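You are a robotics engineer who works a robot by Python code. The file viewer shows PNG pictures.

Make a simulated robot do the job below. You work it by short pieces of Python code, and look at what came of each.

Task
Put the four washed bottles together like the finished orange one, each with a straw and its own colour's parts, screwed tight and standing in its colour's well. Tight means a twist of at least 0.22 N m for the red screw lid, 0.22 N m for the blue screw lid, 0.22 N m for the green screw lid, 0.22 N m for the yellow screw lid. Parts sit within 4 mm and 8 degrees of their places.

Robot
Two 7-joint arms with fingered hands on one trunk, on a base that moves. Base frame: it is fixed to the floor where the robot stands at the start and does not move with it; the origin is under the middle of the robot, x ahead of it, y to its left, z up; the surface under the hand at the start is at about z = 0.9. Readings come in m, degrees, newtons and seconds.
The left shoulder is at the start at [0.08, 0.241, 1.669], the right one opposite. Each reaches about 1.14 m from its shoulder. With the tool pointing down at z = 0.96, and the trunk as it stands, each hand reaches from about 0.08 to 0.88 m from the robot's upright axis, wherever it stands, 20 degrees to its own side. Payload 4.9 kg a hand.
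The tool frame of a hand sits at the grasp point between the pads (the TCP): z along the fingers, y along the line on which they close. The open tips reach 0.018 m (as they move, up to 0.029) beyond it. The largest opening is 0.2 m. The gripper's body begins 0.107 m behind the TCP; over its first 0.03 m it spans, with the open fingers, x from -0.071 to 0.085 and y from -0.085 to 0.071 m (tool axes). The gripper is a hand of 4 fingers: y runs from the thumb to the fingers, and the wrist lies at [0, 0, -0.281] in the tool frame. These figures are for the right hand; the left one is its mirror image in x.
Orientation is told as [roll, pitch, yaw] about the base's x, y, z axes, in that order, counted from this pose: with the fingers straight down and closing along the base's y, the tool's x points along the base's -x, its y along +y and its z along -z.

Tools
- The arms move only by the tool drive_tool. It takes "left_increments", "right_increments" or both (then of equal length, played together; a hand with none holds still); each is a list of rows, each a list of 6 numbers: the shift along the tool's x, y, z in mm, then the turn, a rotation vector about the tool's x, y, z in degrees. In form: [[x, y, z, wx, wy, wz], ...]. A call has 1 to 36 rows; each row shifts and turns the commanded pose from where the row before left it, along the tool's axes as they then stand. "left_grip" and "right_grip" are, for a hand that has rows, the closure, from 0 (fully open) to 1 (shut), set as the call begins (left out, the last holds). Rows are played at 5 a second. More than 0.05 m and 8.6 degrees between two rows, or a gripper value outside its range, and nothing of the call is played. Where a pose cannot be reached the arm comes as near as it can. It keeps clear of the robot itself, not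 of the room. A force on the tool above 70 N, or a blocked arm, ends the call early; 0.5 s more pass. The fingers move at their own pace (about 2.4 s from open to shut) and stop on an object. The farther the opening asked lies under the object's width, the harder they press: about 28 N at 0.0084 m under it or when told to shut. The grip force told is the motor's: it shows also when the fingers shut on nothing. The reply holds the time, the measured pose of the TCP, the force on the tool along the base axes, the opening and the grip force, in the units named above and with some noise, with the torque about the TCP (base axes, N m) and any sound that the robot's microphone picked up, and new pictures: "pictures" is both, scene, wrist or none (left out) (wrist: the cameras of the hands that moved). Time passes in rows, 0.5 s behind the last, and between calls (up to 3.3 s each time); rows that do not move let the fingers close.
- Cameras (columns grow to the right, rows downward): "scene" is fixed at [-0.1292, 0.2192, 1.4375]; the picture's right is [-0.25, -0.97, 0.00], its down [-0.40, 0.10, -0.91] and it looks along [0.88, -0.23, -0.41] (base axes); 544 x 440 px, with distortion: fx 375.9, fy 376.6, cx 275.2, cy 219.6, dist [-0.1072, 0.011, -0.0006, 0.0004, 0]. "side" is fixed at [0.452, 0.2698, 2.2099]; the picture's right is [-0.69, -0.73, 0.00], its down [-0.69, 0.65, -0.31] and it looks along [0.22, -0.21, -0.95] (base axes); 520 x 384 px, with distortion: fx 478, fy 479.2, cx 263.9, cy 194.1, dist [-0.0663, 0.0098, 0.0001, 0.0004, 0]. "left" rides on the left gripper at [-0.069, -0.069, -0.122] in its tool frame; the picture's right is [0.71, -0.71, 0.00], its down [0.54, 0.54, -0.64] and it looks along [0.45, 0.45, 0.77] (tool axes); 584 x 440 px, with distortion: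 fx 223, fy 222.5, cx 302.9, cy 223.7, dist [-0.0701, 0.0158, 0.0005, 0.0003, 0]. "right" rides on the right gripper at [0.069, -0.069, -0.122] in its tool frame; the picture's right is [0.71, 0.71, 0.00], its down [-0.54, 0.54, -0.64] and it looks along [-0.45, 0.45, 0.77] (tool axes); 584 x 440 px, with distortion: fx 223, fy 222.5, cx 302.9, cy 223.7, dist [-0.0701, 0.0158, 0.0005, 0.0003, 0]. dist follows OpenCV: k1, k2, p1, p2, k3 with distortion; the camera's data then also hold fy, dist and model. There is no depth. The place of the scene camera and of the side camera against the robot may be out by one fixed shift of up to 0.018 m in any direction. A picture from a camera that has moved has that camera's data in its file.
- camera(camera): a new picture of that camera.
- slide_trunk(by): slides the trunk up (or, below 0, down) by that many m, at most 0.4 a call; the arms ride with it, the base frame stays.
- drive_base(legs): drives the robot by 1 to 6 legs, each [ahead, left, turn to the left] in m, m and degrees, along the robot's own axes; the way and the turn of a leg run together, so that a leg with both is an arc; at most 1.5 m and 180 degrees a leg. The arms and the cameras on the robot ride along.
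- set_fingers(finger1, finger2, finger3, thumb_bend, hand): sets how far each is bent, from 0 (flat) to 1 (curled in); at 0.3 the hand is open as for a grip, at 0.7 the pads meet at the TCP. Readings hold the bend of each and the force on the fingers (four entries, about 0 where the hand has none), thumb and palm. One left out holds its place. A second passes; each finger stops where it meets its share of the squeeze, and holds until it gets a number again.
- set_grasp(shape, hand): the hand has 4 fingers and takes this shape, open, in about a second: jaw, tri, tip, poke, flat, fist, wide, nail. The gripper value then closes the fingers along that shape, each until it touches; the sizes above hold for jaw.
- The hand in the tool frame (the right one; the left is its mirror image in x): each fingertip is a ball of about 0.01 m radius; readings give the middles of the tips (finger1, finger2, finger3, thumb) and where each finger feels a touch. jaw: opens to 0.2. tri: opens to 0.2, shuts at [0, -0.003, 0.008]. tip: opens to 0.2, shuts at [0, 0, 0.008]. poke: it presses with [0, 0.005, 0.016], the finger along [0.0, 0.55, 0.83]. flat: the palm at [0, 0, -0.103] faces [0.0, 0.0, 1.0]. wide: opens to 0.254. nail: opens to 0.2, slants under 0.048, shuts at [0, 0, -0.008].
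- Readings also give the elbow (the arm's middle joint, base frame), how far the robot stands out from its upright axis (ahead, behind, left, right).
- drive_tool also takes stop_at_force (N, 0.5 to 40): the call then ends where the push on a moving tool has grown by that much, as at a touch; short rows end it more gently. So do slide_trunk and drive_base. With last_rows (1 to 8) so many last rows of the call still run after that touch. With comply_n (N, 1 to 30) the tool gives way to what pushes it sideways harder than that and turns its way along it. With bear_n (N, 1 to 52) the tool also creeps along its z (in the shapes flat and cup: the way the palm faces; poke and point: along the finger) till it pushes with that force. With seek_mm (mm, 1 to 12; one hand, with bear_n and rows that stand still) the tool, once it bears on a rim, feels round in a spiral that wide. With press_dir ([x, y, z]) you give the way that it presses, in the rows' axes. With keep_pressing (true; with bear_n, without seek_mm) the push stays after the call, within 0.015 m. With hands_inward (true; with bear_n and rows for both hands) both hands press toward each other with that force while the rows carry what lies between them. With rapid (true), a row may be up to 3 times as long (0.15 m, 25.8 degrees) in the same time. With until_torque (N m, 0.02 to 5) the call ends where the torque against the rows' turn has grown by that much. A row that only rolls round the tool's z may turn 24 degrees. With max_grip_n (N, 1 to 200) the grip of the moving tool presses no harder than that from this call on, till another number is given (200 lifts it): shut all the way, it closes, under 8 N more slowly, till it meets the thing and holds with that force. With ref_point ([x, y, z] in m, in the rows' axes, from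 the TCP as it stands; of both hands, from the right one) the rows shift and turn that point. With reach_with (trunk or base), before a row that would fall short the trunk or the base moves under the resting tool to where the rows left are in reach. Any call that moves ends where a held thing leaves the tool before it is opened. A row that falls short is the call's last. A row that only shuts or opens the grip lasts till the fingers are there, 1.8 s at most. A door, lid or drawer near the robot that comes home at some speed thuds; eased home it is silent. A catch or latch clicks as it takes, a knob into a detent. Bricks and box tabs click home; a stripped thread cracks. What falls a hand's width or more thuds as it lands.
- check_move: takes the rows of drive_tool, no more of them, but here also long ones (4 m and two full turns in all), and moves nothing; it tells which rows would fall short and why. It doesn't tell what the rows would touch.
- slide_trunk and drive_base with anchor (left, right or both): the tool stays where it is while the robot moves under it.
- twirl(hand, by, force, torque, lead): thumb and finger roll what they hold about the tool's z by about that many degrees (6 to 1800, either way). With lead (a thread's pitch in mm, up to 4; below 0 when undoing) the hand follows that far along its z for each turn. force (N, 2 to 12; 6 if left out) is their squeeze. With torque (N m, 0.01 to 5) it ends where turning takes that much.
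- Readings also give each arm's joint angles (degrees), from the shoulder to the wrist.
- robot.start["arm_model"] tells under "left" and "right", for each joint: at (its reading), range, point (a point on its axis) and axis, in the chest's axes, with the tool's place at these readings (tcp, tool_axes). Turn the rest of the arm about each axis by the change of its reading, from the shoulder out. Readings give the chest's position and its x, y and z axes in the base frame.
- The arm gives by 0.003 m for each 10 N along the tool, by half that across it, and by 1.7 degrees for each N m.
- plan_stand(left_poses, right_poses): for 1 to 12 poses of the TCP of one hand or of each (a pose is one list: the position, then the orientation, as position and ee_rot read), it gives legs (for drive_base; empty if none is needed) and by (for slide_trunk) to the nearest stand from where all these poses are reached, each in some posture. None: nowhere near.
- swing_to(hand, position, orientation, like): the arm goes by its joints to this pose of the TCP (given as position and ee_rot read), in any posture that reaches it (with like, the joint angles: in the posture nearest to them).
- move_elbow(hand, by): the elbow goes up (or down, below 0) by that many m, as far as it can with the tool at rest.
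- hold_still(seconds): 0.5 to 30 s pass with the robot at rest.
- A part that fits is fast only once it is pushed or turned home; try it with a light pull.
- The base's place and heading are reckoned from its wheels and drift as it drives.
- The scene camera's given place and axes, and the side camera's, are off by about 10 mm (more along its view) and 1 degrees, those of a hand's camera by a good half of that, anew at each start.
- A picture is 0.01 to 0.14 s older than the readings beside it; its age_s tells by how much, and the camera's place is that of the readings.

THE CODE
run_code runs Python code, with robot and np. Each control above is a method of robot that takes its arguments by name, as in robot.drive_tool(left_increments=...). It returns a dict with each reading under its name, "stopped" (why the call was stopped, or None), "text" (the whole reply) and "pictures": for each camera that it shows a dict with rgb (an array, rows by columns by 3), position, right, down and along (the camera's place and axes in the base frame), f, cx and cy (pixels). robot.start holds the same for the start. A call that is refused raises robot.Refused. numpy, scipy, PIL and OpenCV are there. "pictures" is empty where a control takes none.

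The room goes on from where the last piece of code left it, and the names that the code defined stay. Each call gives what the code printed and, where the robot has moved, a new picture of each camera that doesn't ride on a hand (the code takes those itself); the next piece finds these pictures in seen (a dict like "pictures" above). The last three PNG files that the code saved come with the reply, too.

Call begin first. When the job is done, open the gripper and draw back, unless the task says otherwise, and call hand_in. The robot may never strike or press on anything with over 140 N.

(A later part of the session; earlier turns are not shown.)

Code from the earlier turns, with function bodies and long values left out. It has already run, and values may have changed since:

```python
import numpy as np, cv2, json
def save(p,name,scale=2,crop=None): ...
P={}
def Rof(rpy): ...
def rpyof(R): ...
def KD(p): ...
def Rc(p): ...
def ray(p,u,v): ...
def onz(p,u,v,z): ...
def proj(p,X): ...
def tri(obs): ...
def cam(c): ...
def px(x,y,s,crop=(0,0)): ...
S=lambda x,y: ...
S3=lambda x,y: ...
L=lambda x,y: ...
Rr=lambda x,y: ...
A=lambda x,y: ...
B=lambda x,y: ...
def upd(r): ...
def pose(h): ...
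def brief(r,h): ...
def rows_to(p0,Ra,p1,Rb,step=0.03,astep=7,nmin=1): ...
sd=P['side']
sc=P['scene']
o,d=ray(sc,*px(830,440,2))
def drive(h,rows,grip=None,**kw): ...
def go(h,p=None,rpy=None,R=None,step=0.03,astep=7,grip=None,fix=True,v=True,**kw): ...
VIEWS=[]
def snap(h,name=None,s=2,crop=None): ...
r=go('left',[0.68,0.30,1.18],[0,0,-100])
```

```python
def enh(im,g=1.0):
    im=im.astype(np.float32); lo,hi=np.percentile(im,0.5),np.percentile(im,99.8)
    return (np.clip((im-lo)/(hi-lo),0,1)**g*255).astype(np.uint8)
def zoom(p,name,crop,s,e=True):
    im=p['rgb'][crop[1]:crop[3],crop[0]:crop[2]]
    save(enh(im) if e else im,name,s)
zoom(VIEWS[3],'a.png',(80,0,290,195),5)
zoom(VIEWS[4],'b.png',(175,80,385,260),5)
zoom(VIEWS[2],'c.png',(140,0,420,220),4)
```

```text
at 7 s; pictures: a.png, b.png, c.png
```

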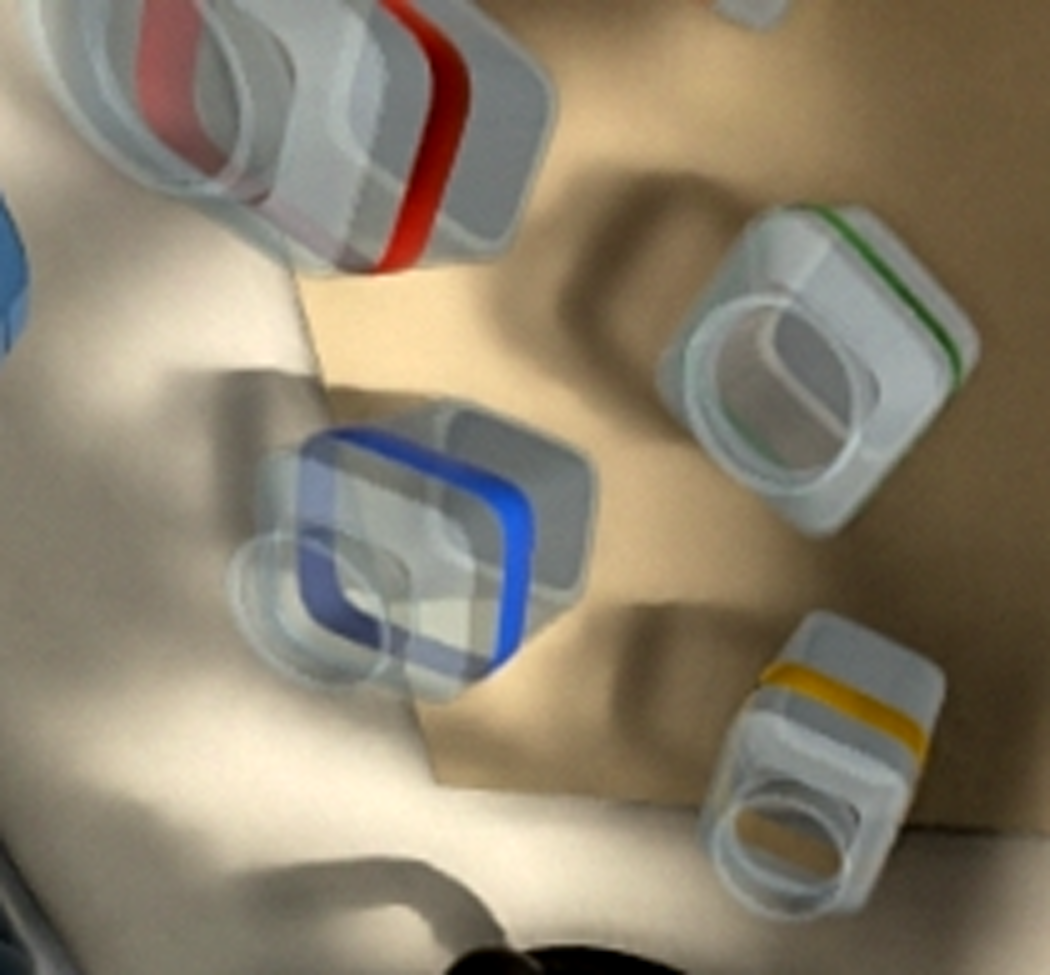

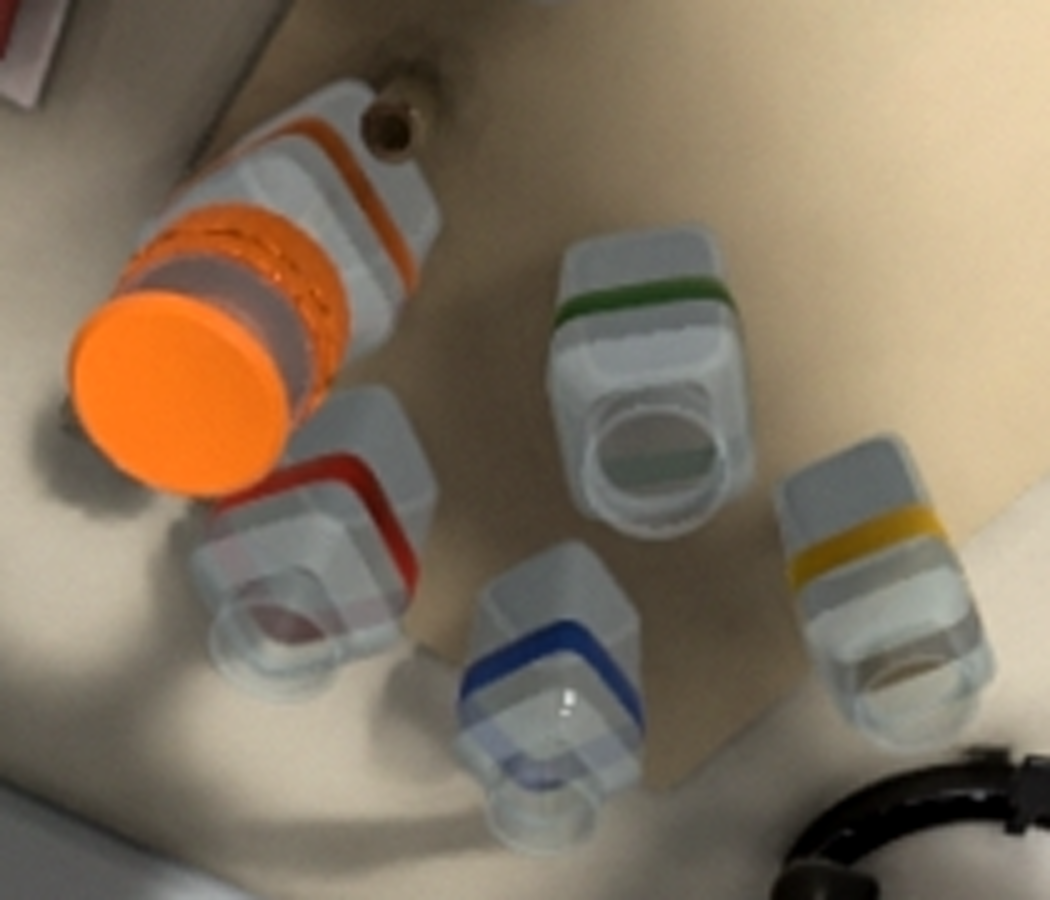

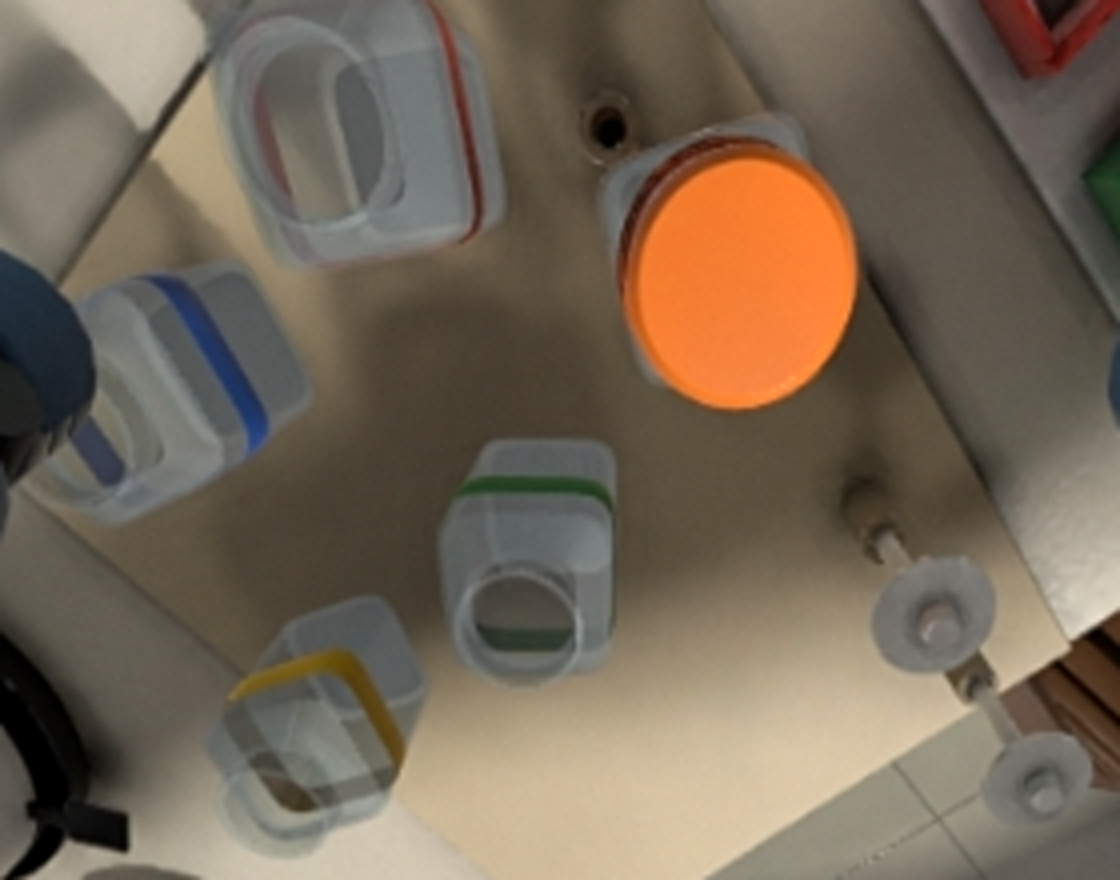

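```python
r=go('left',[0.74,0.25,1.17],[0,0,0],v=False)
r=go('left',[0.80,0.16,1.16],[0,0,100]); snap('left','a.png')
r=go('left',[0.74,0.13,1.16],[0,0,190]); snap('left','b.png')
print(r['text'])
```

```text
left t=14.7 pos [0.8012 0.1614 1.1618] rot [0.1, -0.3, 100.2] F [-0.6, -0.6, -0.6] T [0.02, -0.02, 0.02] open 0.2538 gf 0.0 stop None
view 5
left t=17.8 pos [0.7407 0.128  1.1599] rot [-0.1, 0.5, -170.0] F [-0.5, -0.2, -0.1] T [0.04, -0.02, 0.0] open 0.2538 gf 0.1 stop None
view 6
clock: 17.8
left_position: [0.7407, 0.128, 1.1599]
left_ee_rot: [-0.1, 0.5, -170.0]
left_ft_force: [-0.5, -0.2, -0.1]
left_wrist_torque: [0.04, -0.02, 0.0]
left_opening: 0.2538
left_grip_force: 0.1
left_shape: wide
left_bend: [0.11, 0.11, 0.11, 0.0]
left_finger forces: [0.0, 0.0, 0.0, 0.0, 0.1, 0.0]
left_fingertips: [[-0.1377, -0.0004, -0.0092], [-0.0001, 0.1381, -0.0094], [0.1386, 0.0, -0.0087], [0.0001, -0.1371, -0.0122]]
left_joint angles: [28.6, 48.4, -66.9, 83.3, -135.8, 101.8, 140.4]
left_elbow: [0.3974, 0.3724, 1.3828]
right_position: [0.6217, -0.27, 1.2084]
right_ee_rot: [0.1, 0.0, 0.0]
right_ft_force: [0.2, -0.2, -0.7]
right_wrist_torque: [-0.01, 0.02, -0.02]
right_opening: 0.2
right_grip_force: 0.1
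right_shape: jaw
right_bend: [0.3, 0.3, 0.3, 0.3]
right_finger forces: [0.0, 0.0, 0.0, 0.0, 0.0, 0.1]
right_fingertips: [[0.1094, 0.0005, 0.0081], [0.0001, 0.1083, 0.0078], [-0.109, 0.0004, 0.0081], [0.0, -0.1092, 0.0086]]
right_joint angles: [55.2, 41.0, -72.8, 109.4, 44.0, -115.6, -54.8]
right_elbow: [0.2846, -0.4679, 1.3408]
left joints allow a turn about the tool's z of: [320.0, -50.0]
trunk travel left (down, up): [-0.687, 0.153]
robot x, y, heading: [0.0023, 0.0019, 0.1]
stands out: [0.891, 0.3, 0.464, 0.557]
chest position: [0.0082, -0.0009, 1.6695]
chest axes: [[1.0, 0.0, -0.0046], [0.0, 1.0, 0.0007], [0.0046, -0.0007, 1.0]]
at 18 s; pictures: scene, side, a.png, b.png
```

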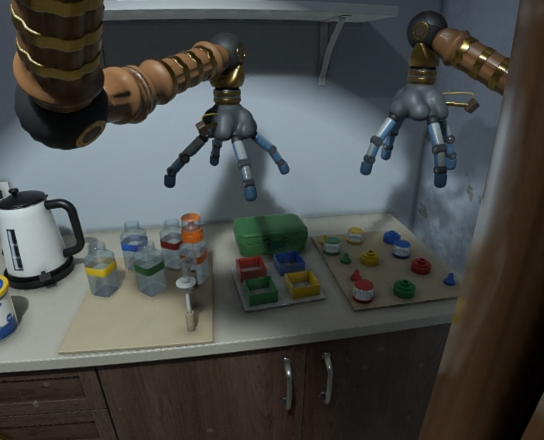

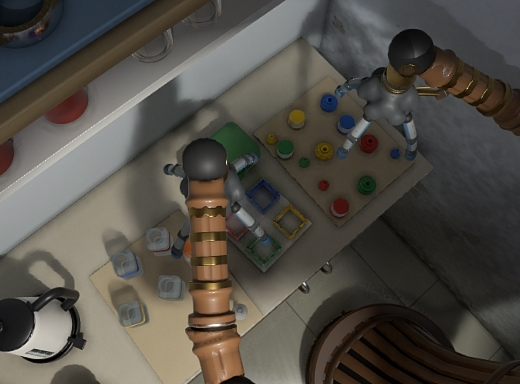

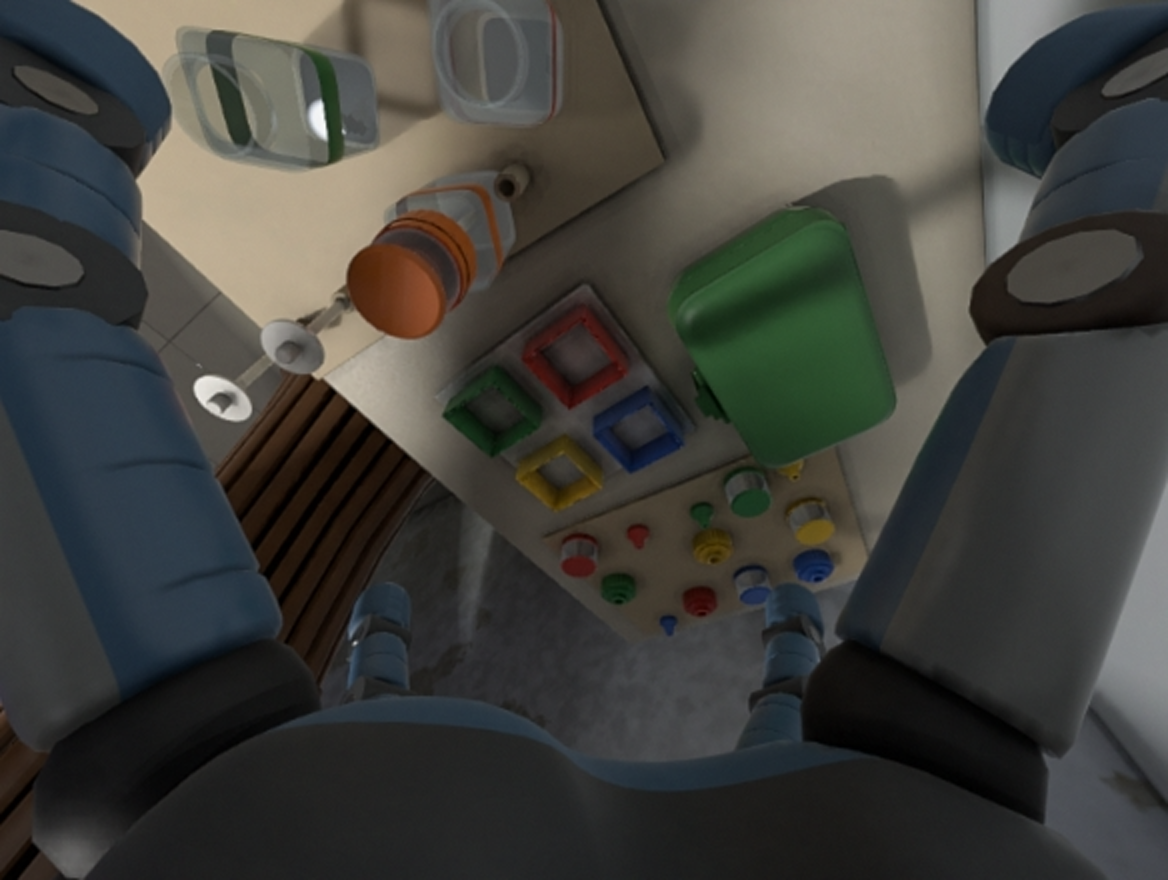

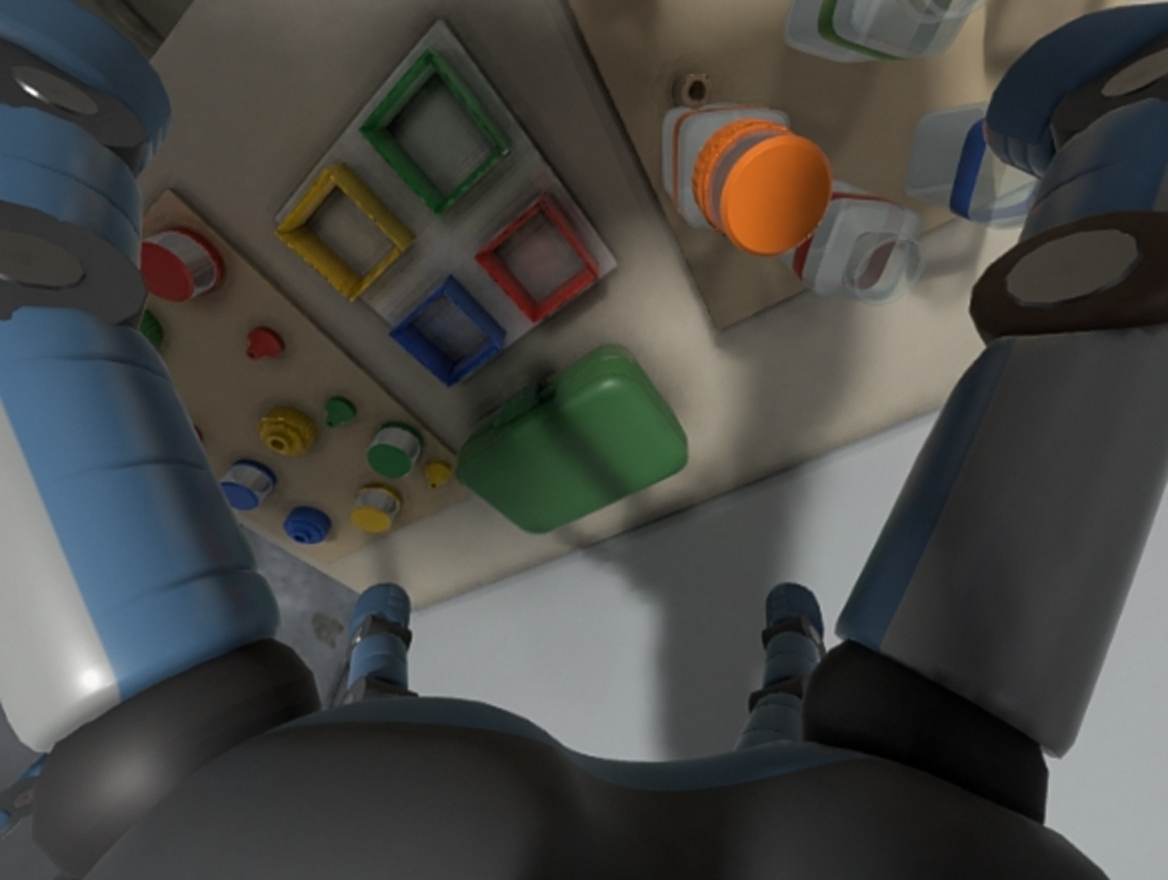

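```python
zoom(VIEWS[5],'a.png',(85,70,285,220),6)
zoom(seen['scene'],'b.png',(150,200,230,345),8)
zoom(seen['side'],'c.png',(0,0,300,384),3)
```

```text
at 18 s; pictures: a.png, b.png, c.png
```

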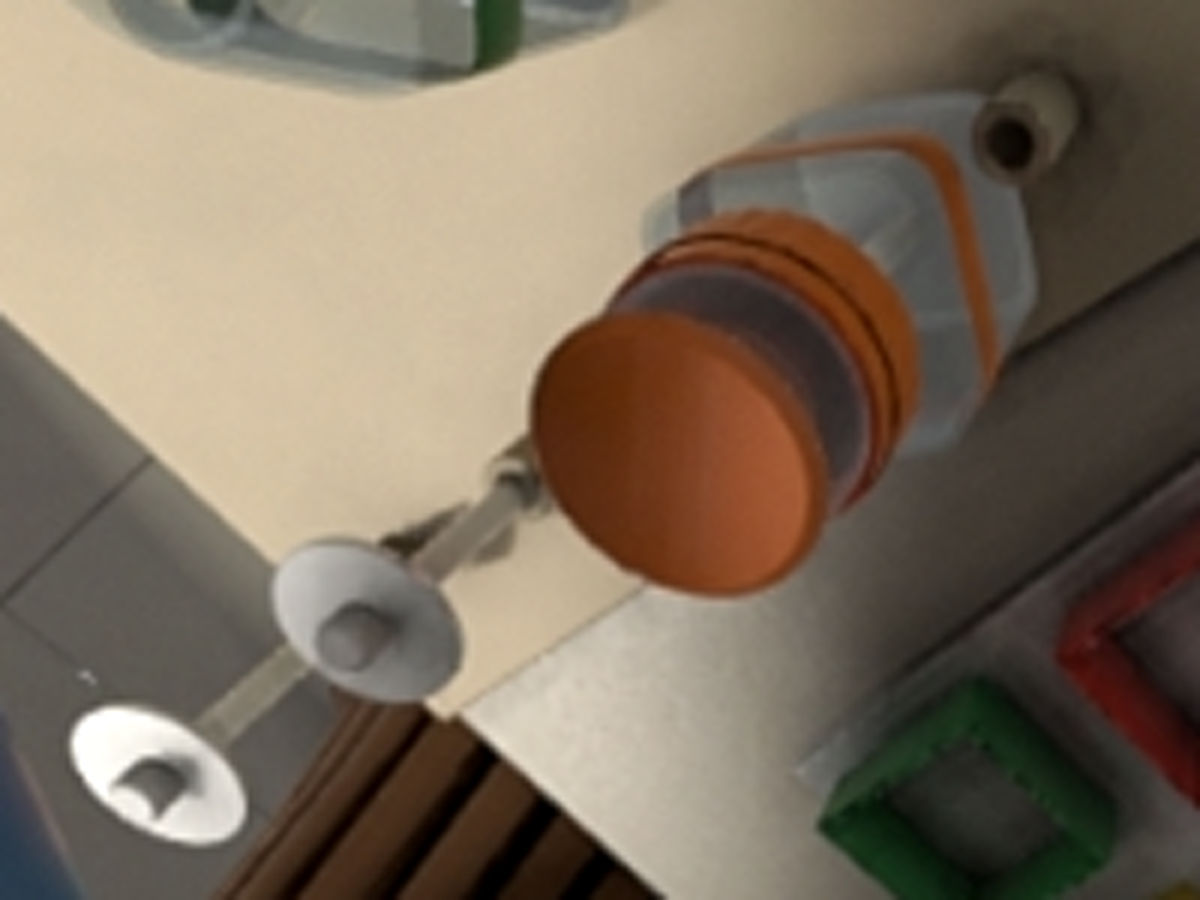

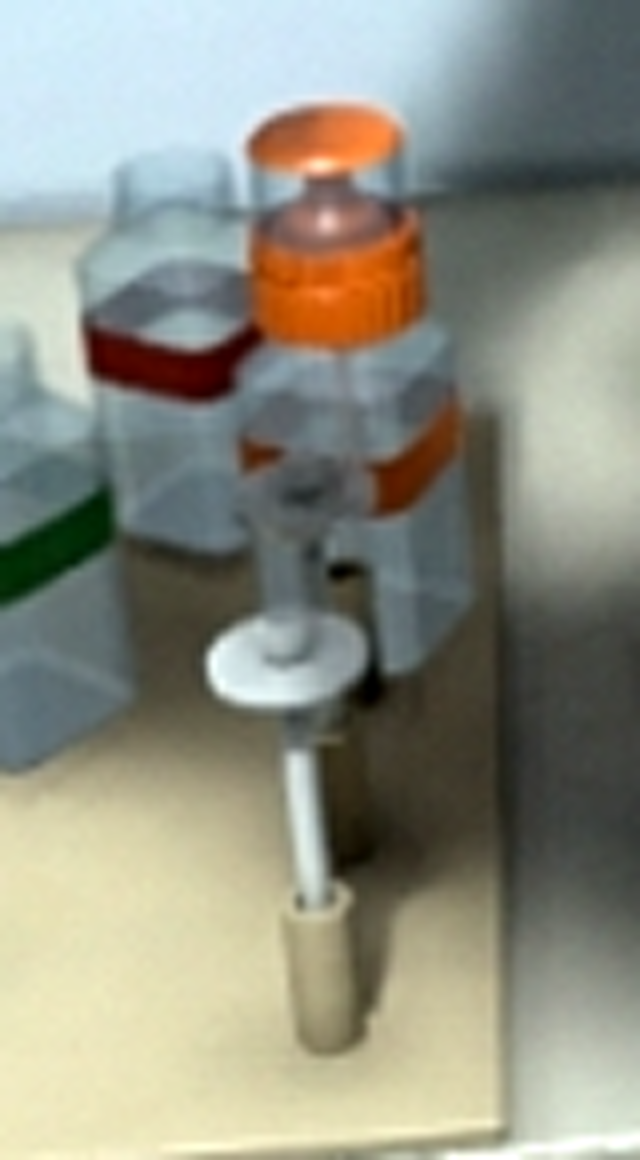

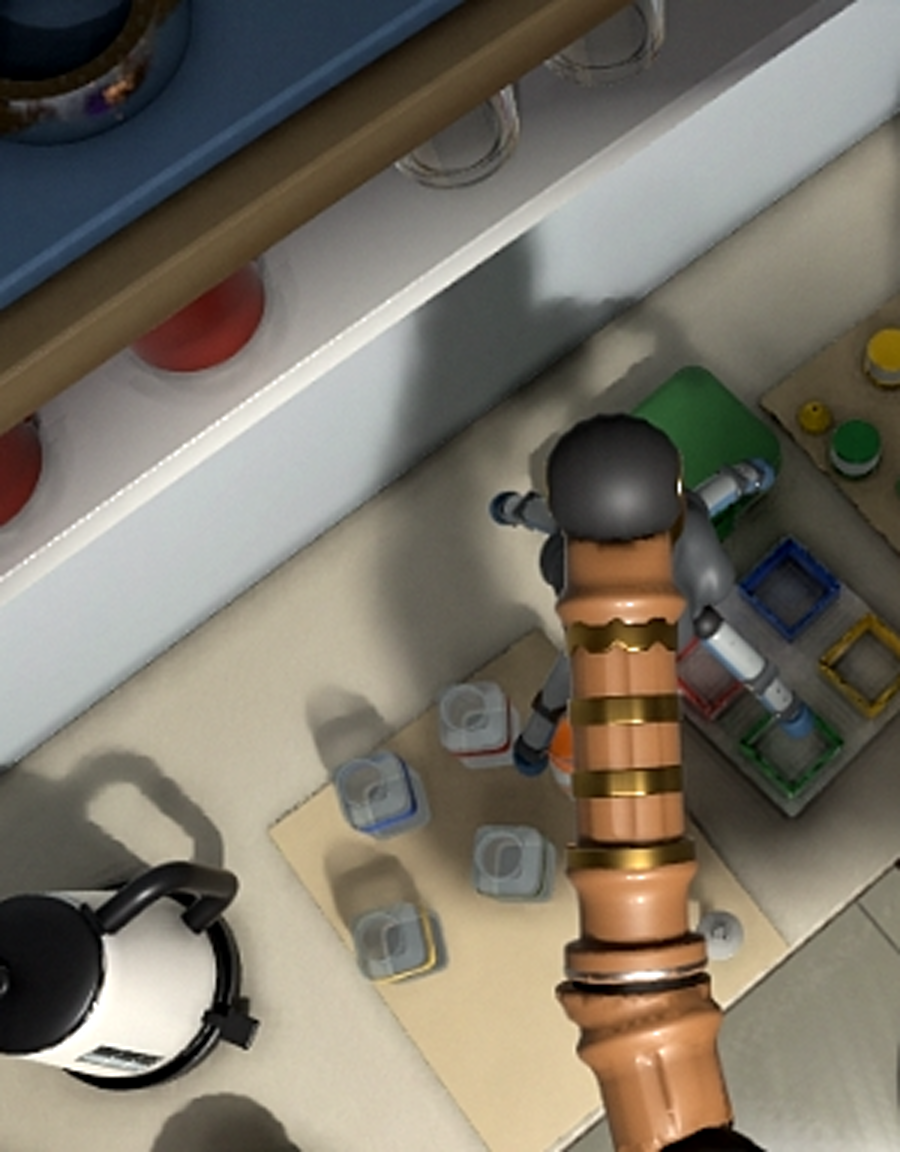

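```python
r=go('left',[0.60,0.30,1.19],[0,0,100],v=False)
r=go('left',[0.42,0.48,1.17],[0,0,100]); snap('left','a.png')
r=go('left',[0.40,0.55,1.17],[0,0,0]); snap('left','b.png')
r=go('left',[0.42,0.62,1.17],[0,0,-80]); snap('left','c.png')
```

```text
left t=24.0 pos [0.4176 0.4803 1.1691] rot [0.0, 0.0, 100.4] F [0.3, 0.1, -0.9] T [0.0, 0.01, -0.01] open 0.2538 gf 0.1 stop None
view 7
left t=27.4 pos [0.3994 0.5474 1.1704] rot [0.2, 0.1, -0.5] F [0.4, 0.2, -0.1] T [-0.03, 0.02, -0.03] open 0.2538 gf 0.1 stop None
view 8
left t=30.2 pos [0.4206 0.6208 1.17  ] rot [-0.2, -0.1, -79.7] F [0.5, -0.3, -0.7] T [-0.01, 0.01, -0.03] open 0.2538 gf 0.1 stop None
view 9
at 30 s; pictures: scene, side, a.png, b.png, c.png
```

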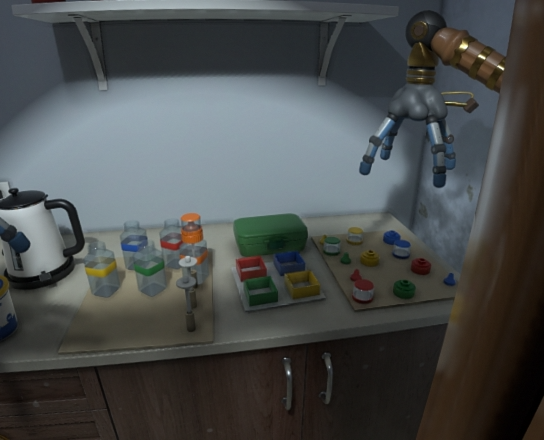

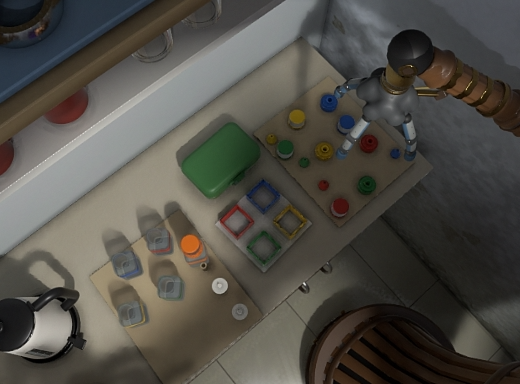

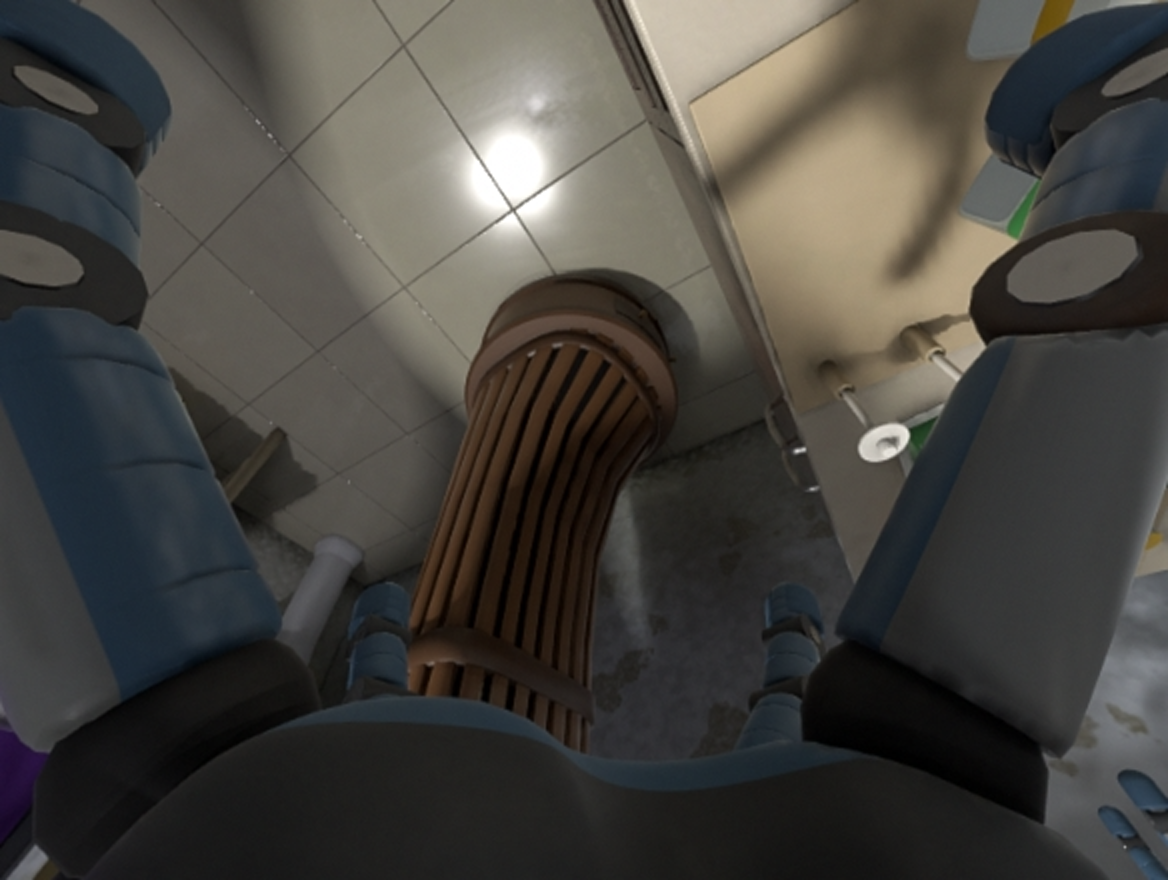

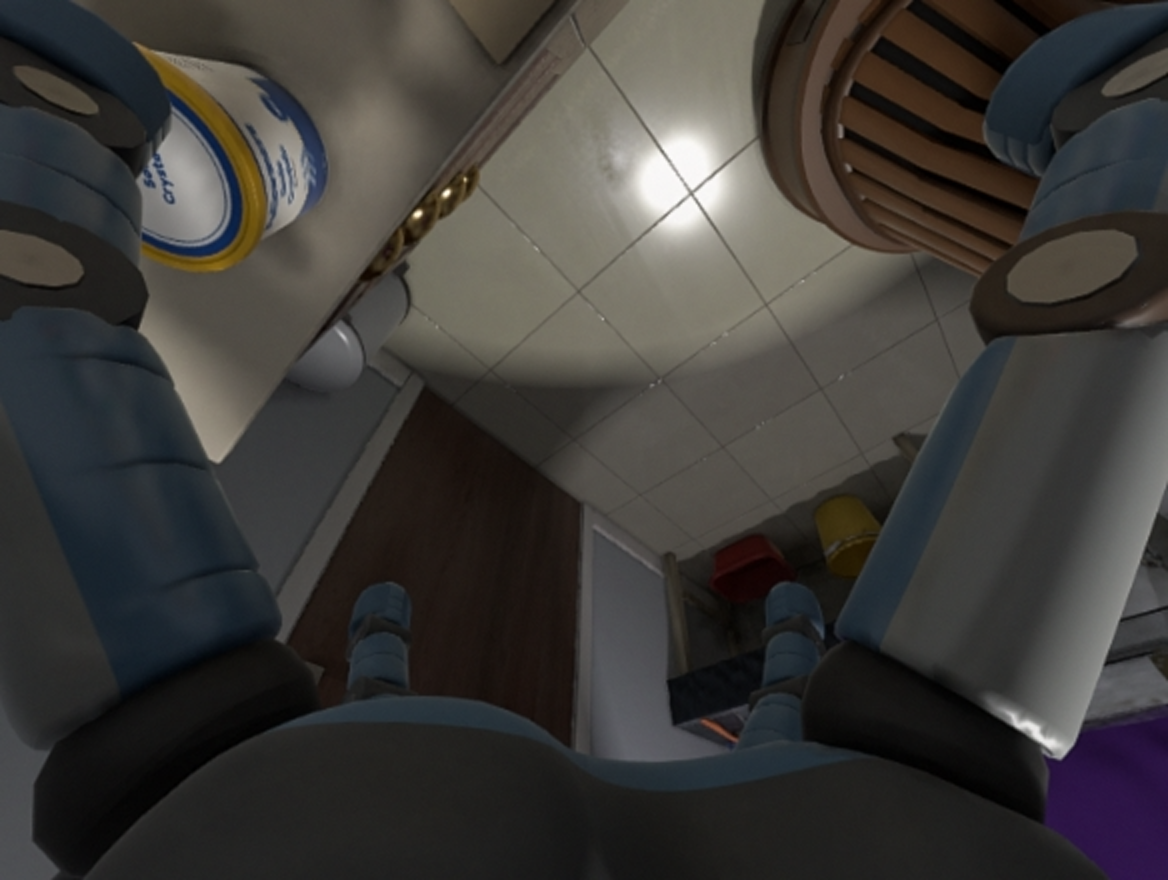

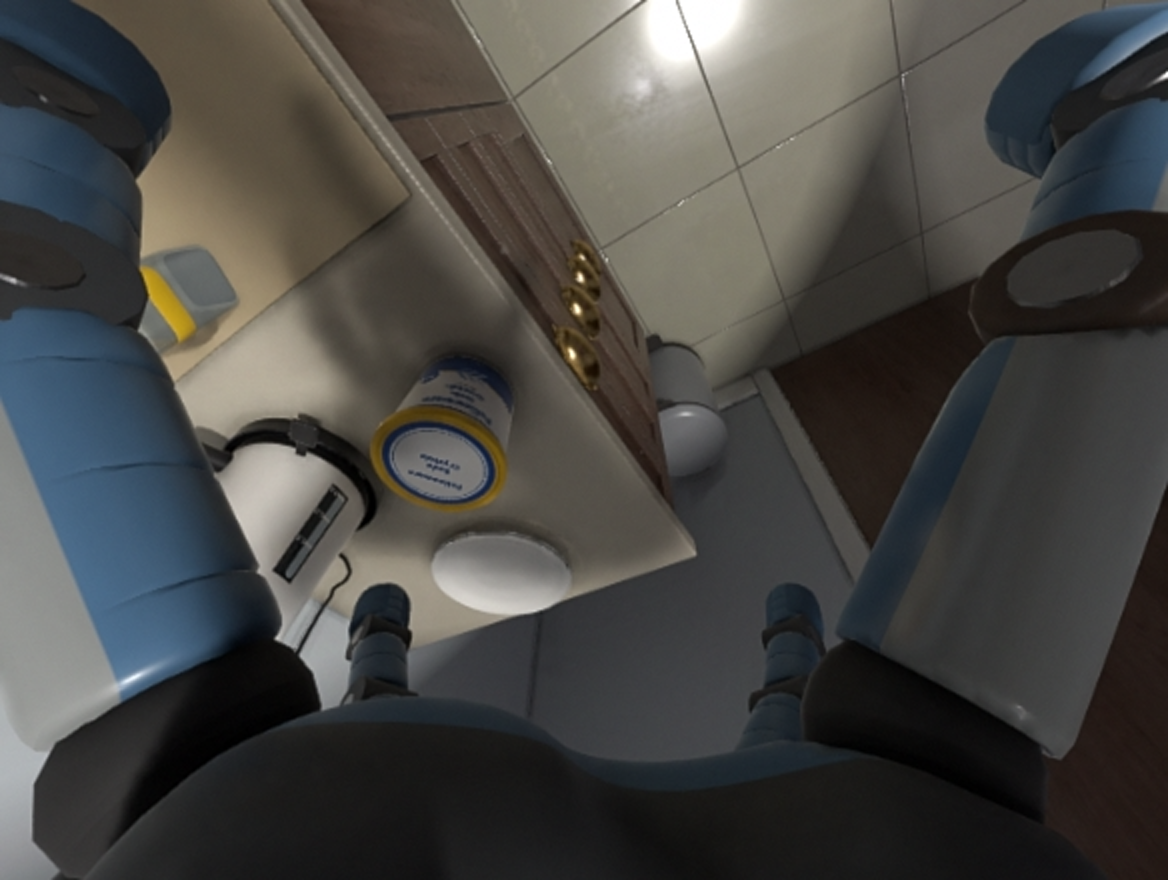

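```python
r=go('left',[0.45,0.62,1.25],[0,0,-80],v=False)
r=go('left',[0.74,0.80,1.25],[0,0,-100]); snap('left','a.png')
print(r['left_joint angles'],r['left_elbow'])
r=go('right',[0.62,-0.38,1.20],[0,0,0]); snap('right','b.png')
r=go('right',[0.62,-0.38,1.20],[0,0,-70]); snap('right','c.png')
print(r['text'])
```

```text
left t=32.9 pos [0.562  0.69   1.2545] rot [0.3, 0.2, -87.4] F [0.5, 0.2, 1.6] T [-0.03, 0.09, -0.03] open 0.2538 gf 0.2 stop None
view 10
[85.1, 89.4, -106.0, 90.1, -90.9, 73.5, -172.2] [0.1541, 0.6842, 1.6508]
right t=33.7 pos [ 0.6234 -0.2815  1.2071] rot [0.0, 0.0, 0.0] F [0.9, 0.5, 0.1] T [0.01, 0.0, 0.0] open 0.2 gf 0.0 stop stopped in row 3 (right hand): the arm was blocked (forearm on something outside); the commanded pose is now the measured one
view 11
right t=35.2 pos [ 0.6209 -0.2799  1.2031] rot [0.1, 0.5, -2.1] F [0.5, 0.5, 0.0] T [-0.04, -0.02, 0.03] open 0.2 gf 0.1 stop stopped in row 2 (right hand): the arm was blocked (forearm on something outside); the commanded pose is now the measured one
view 12
clock: 35.2
left_position: [0.5636, 0.6906, 1.2503]
left_ee_rot: [0.2, 0.1, -87.4]
left_ft_force: [0.0, 0.1, -0.2]
left_wrist_torque: [0.0, 0.02, -0.04]
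left_opening: 0.2538
left_grip_force: 0.0
left_shape: wide
left_bend: [0.11, 0.11, 0.11, 0.0]
left_finger forces: [0.1, 0.0, 0.1, 0.0, 0.0, 0.0]
left_fingertips: [[-0.1377, -0.0004, -0.0092], [-0.0001, 0.1381, -0.0094], [0.1386, 0.0, -0.0087], [0.0001, -0.1371, -0.0122]]
left_joint angles: [84.9, 89.1, -106.2, 89.8, -91.0, 73.4, -172.1]
left_elbow: [0.1594, 0.6795, 1.6512]
right_position: [0.6209, -0.2799, 1.2031]
right_ee_rot: [0.1, 0.5, -2.1]
right_ft_force: [0.5, 0.5, 0.0]
right_wrist_torque: [-0.04, -0.02, 0.03]
right_opening: 0.2
right_grip_force: 0.1
right_shape: jaw
right_bend: [0.3, 0.3, 0.3, 0.3]
right_finger forces: [0.0, 0.0, 0.1, 0.0, 0.0, 0.0]
right_fingertips: [[0.1094, 0.0005, 0.0081], [0.0001, 0.1083, 0.0078], [-0.109, 0.0004, 0.0081], [0.0, -0.1092, 0.0086]]
right_joint angles: [57.0, 41.3, -73.8, 108.7, 44.4, -114.7, -54.1]
right_elbow: [0.2784, -0.4775, 1.3439]
right joints allow a turn about the tool's z of: [220.0, -140.0]
the right forearm leant on something, up to 59 N
trunk travel left (down, up): [-0.687, 0.153]
robot x, y, heading: [0.0022, 0.0016, 0.1]
stands out: [0.741, 0.3, 0.843, 0.562]
chest position: [0.005, 0.0027, 1.6682]
chest axes: [[1.0, -0.0003, -0.0037], [0.0003, 1.0, -0.0018], [0.0037, 0.0018, 1.0]]
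hardest press of base, trunk or arm so far: 53 N
stops so far: 2
stopped in row 2 (right hand): the arm was blocked (forearm on something outside); the commanded pose is now the measured one
at 35 s; hardest press of base, trunk or arm so far: 53 N; pictures: scene, side, a.png, b.png, c.png
```

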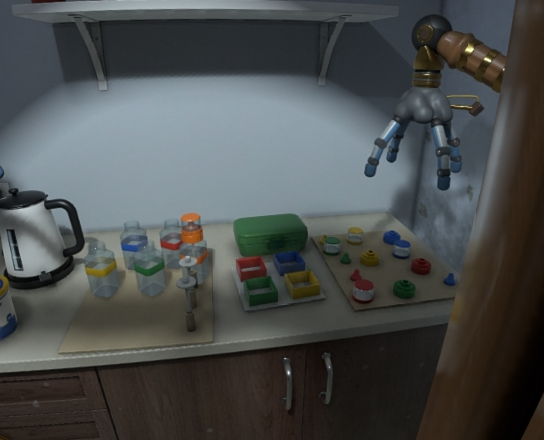

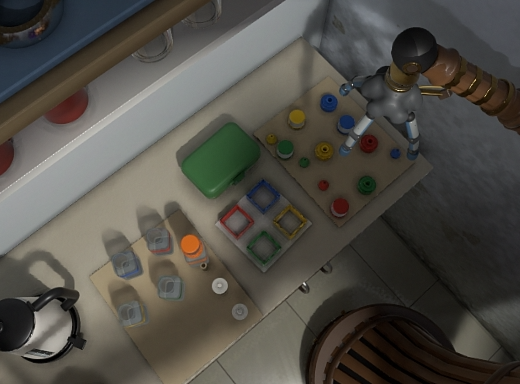

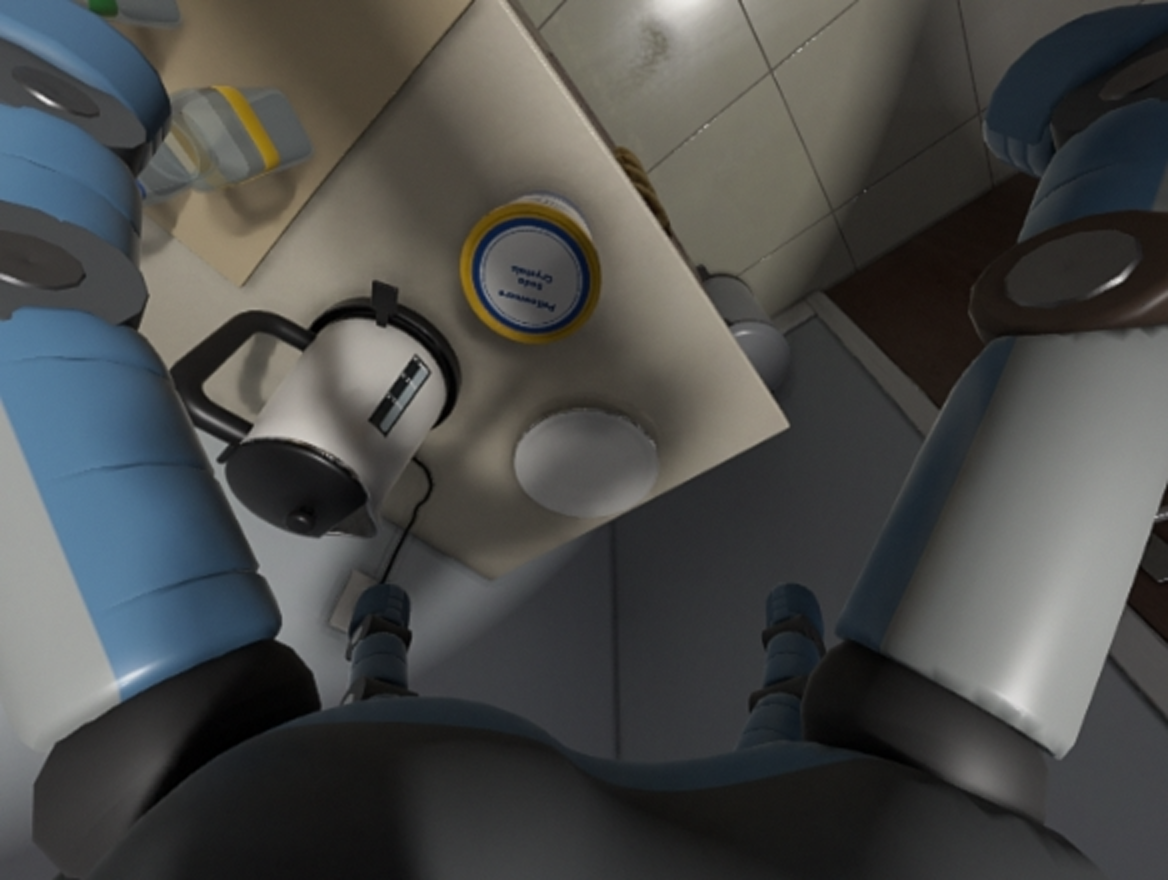

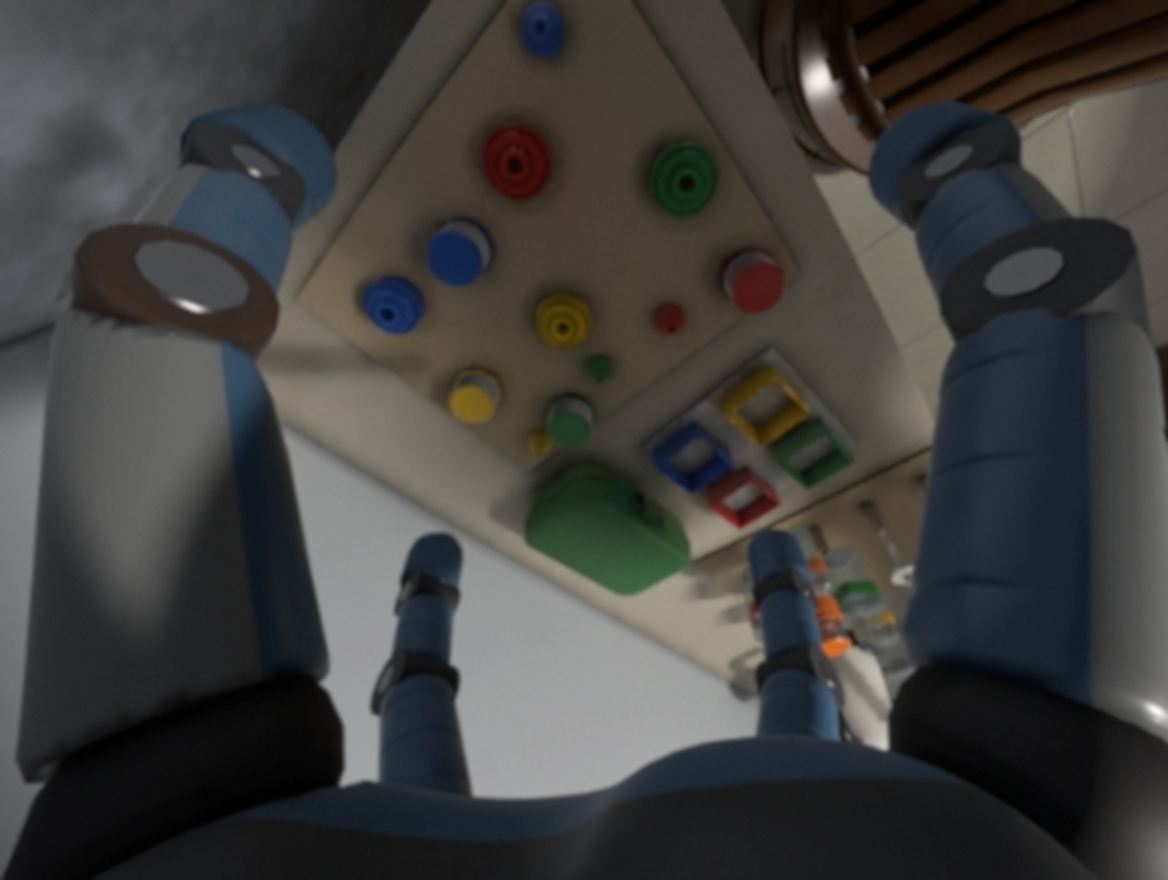

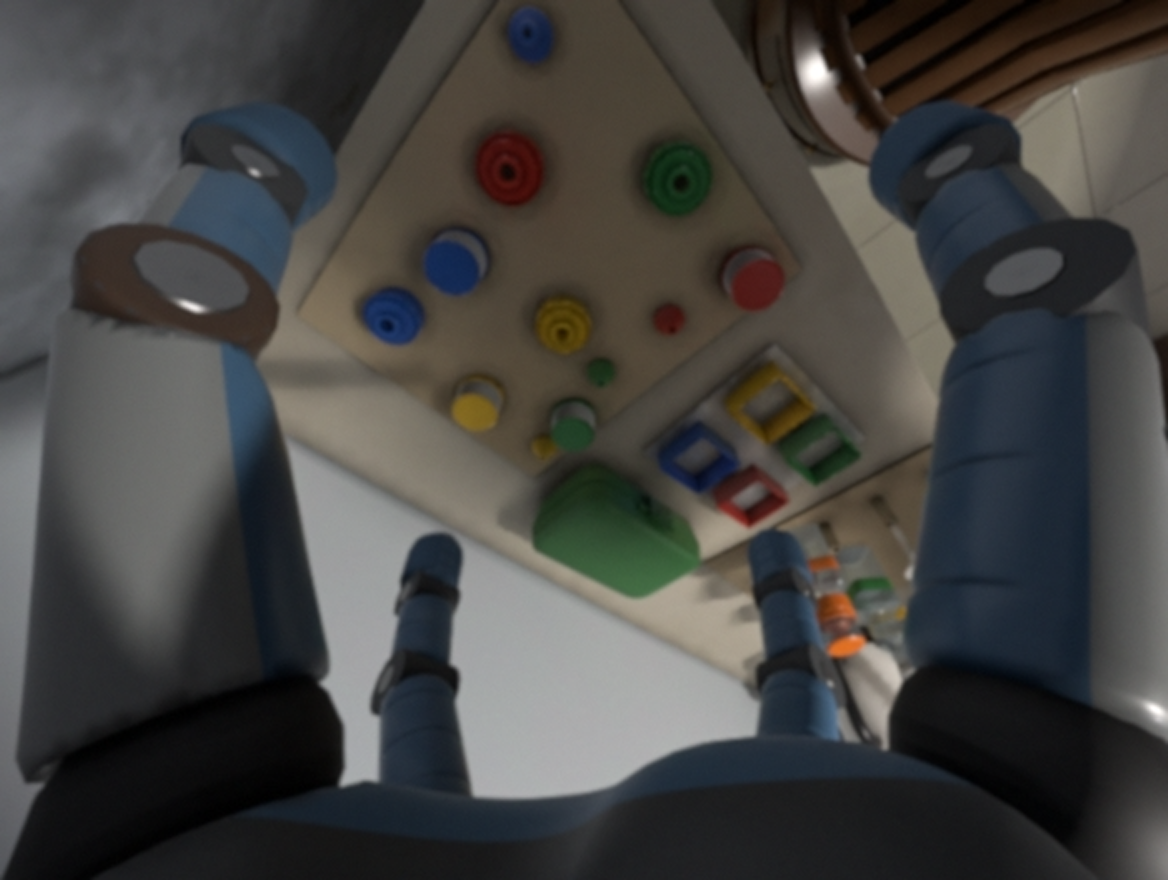

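```python
class Stop(Exception): pass
def go(h,p=None,rpy=None,R=None,step=0.03,astep=7,grip=None,v=True,ok=False,**kw):
    p0,Ra=pose(h)
    p1=p0 if p is None else np.array(p,float)
    Rb=R if R is not None else (Ra if rpy is None else Rof(rpy))
    rows=rows_to(p0,Ra,p1,Rb,step,astep)
    for i in range(0,len(rows),36):
        r=drive(h,rows[i:i+36],grip,**kw)
        if r['stopped']: break
    if v: brief(r,h); print('   elbow',r[h+'_elbow'],'out',r['stands out'],'q',r[h+'_joint angles'])
    if r['stopped'] and not ok: print(r['text'][-600:]); raise Stop(r['stopped'])
    return r
p0,Ra=pose('right')
rows=rows_to(p0,Ra,np.array([0.62,-0.20,1.19]),Ra,0.02)
c=robot.check_move(right_increments=rows); print({k:v for k,v in c.items()})
r=go('right',[0.62,-0.22,1.19],step=0.015)
r=drive('left',[[0,0,0,0,0,0]]); print(r['text'])
```

```text
{'stopped': None, 'text': 'every row is in reach\nright fingertips at the last pose, as now bent (base frame): [[0.509, -0.198, 1.183], [0.622, -0.093, 1.182], [0.727, -0.206, 1.181], [0.614, -0.312, 1.182]]', 'every row is in reach': '', 'right fingertips at the last pose, as now bent (base frame)': [[0.509, -0.198, 1.183], [0.622, -0.093, 1.182], [0.727, -0.206, 1.181], [0.614, -0.312, 1.182]], 'pictures': {}}
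right t=37.3 pos [ 0.6187 -0.2216  1.1892] rot [0.1, 0.4, -2.1] F [-0.1, 0.3, 0.3] T [-0.03, -0.02, 0.01] open 0.2 gf 0.0 stop None
   elbow [0.3087, -0.4764, 1.3628] out [0.739, 0.3, 0.842, 0.569] q [53.7, 46.2, -81.2, 108.5, 49.2, -109.0, -43.7]
clock: 37.9
left_position: [0.5639, 0.6901, 1.2517]
left_ee_rot: [0.3, 0.2, -87.4]
left_ft_force: [-0.5, 0.3, -0.6]
left_mean force: [-0.21, -0.04, 0.27]
left_wrist_torque: [0.02, 0.0, 0.02]
left_opening: 0.2538
left_grip_force: 0.0
left_shape: wide
left_bend: [0.11, 0.11, 0.11, 0.0]
left_finger forces: [0.1, 0.0, 0.1, 0.0, 0.0, 0.1]
left_fingertips: [[-0.1377, -0.0004, -0.0092], [-0.0001, 0.1381, -0.0094], [0.1386, 0.0, -0.0087], [0.0001, -0.1371, -0.0122]]
left_joint angles: [85.0, 89.2, -106.2, 90.1, -91.1, 73.3, -172.0]
left_elbow: [0.1605, 0.6841, 1.6513]
right_position: [0.6187, -0.2217, 1.1892]
right_ee_rot: [0.1, 0.5, -2.1]
right_ft_force: [-0.5, 0.1, -0.1]
right_mean force: [0.14, -0.01, 0.16]
right_wrist_torque: [-0.02, -0.03, -0.02]
right_opening: 0.2
right_grip_force: 0.0
right_shape: jaw
right_bend: [0.3, 0.3, 0.3, 0.3]
right_finger forces: [0.1, 0.0, 0.0, 0.0, 0.0, 0.0]
right_fingertips: [[0.1094, 0.0005, 0.0081], [0.0001, 0.1083, 0.0078], [-0.109, 0.0004, 0.0081], [0.0, -0.1092, 0.0086]]
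right_joint angles: [53.7, 46.2, -81.2, 108.5, 49.2, -109.0, -43.7]
right_elbow: [0.3087, -0.4764, 1.3628]
left joints allow a turn about the tool's z of: [0.0, -340.0]
trunk travel left (down, up): [-0.687, 0.153]
robot x, y, heading: [0.0023, 0.0019, 0.1]
stands out: [0.739, 0.3, 0.842, 0.569]
chest position: [0.0051, 0.0027, 1.6683]
chest axes: [[1.0, 0.0, -0.0037], [0.0, 1.0, -0.0016], [0.0037, 0.0016, 1.0]]
hardest press of base, trunk or arm so far: 53 N
stops so far: 2
at 38 s; hardest press of base, trunk or arm so far: 53 N; pictures: scene, side
```

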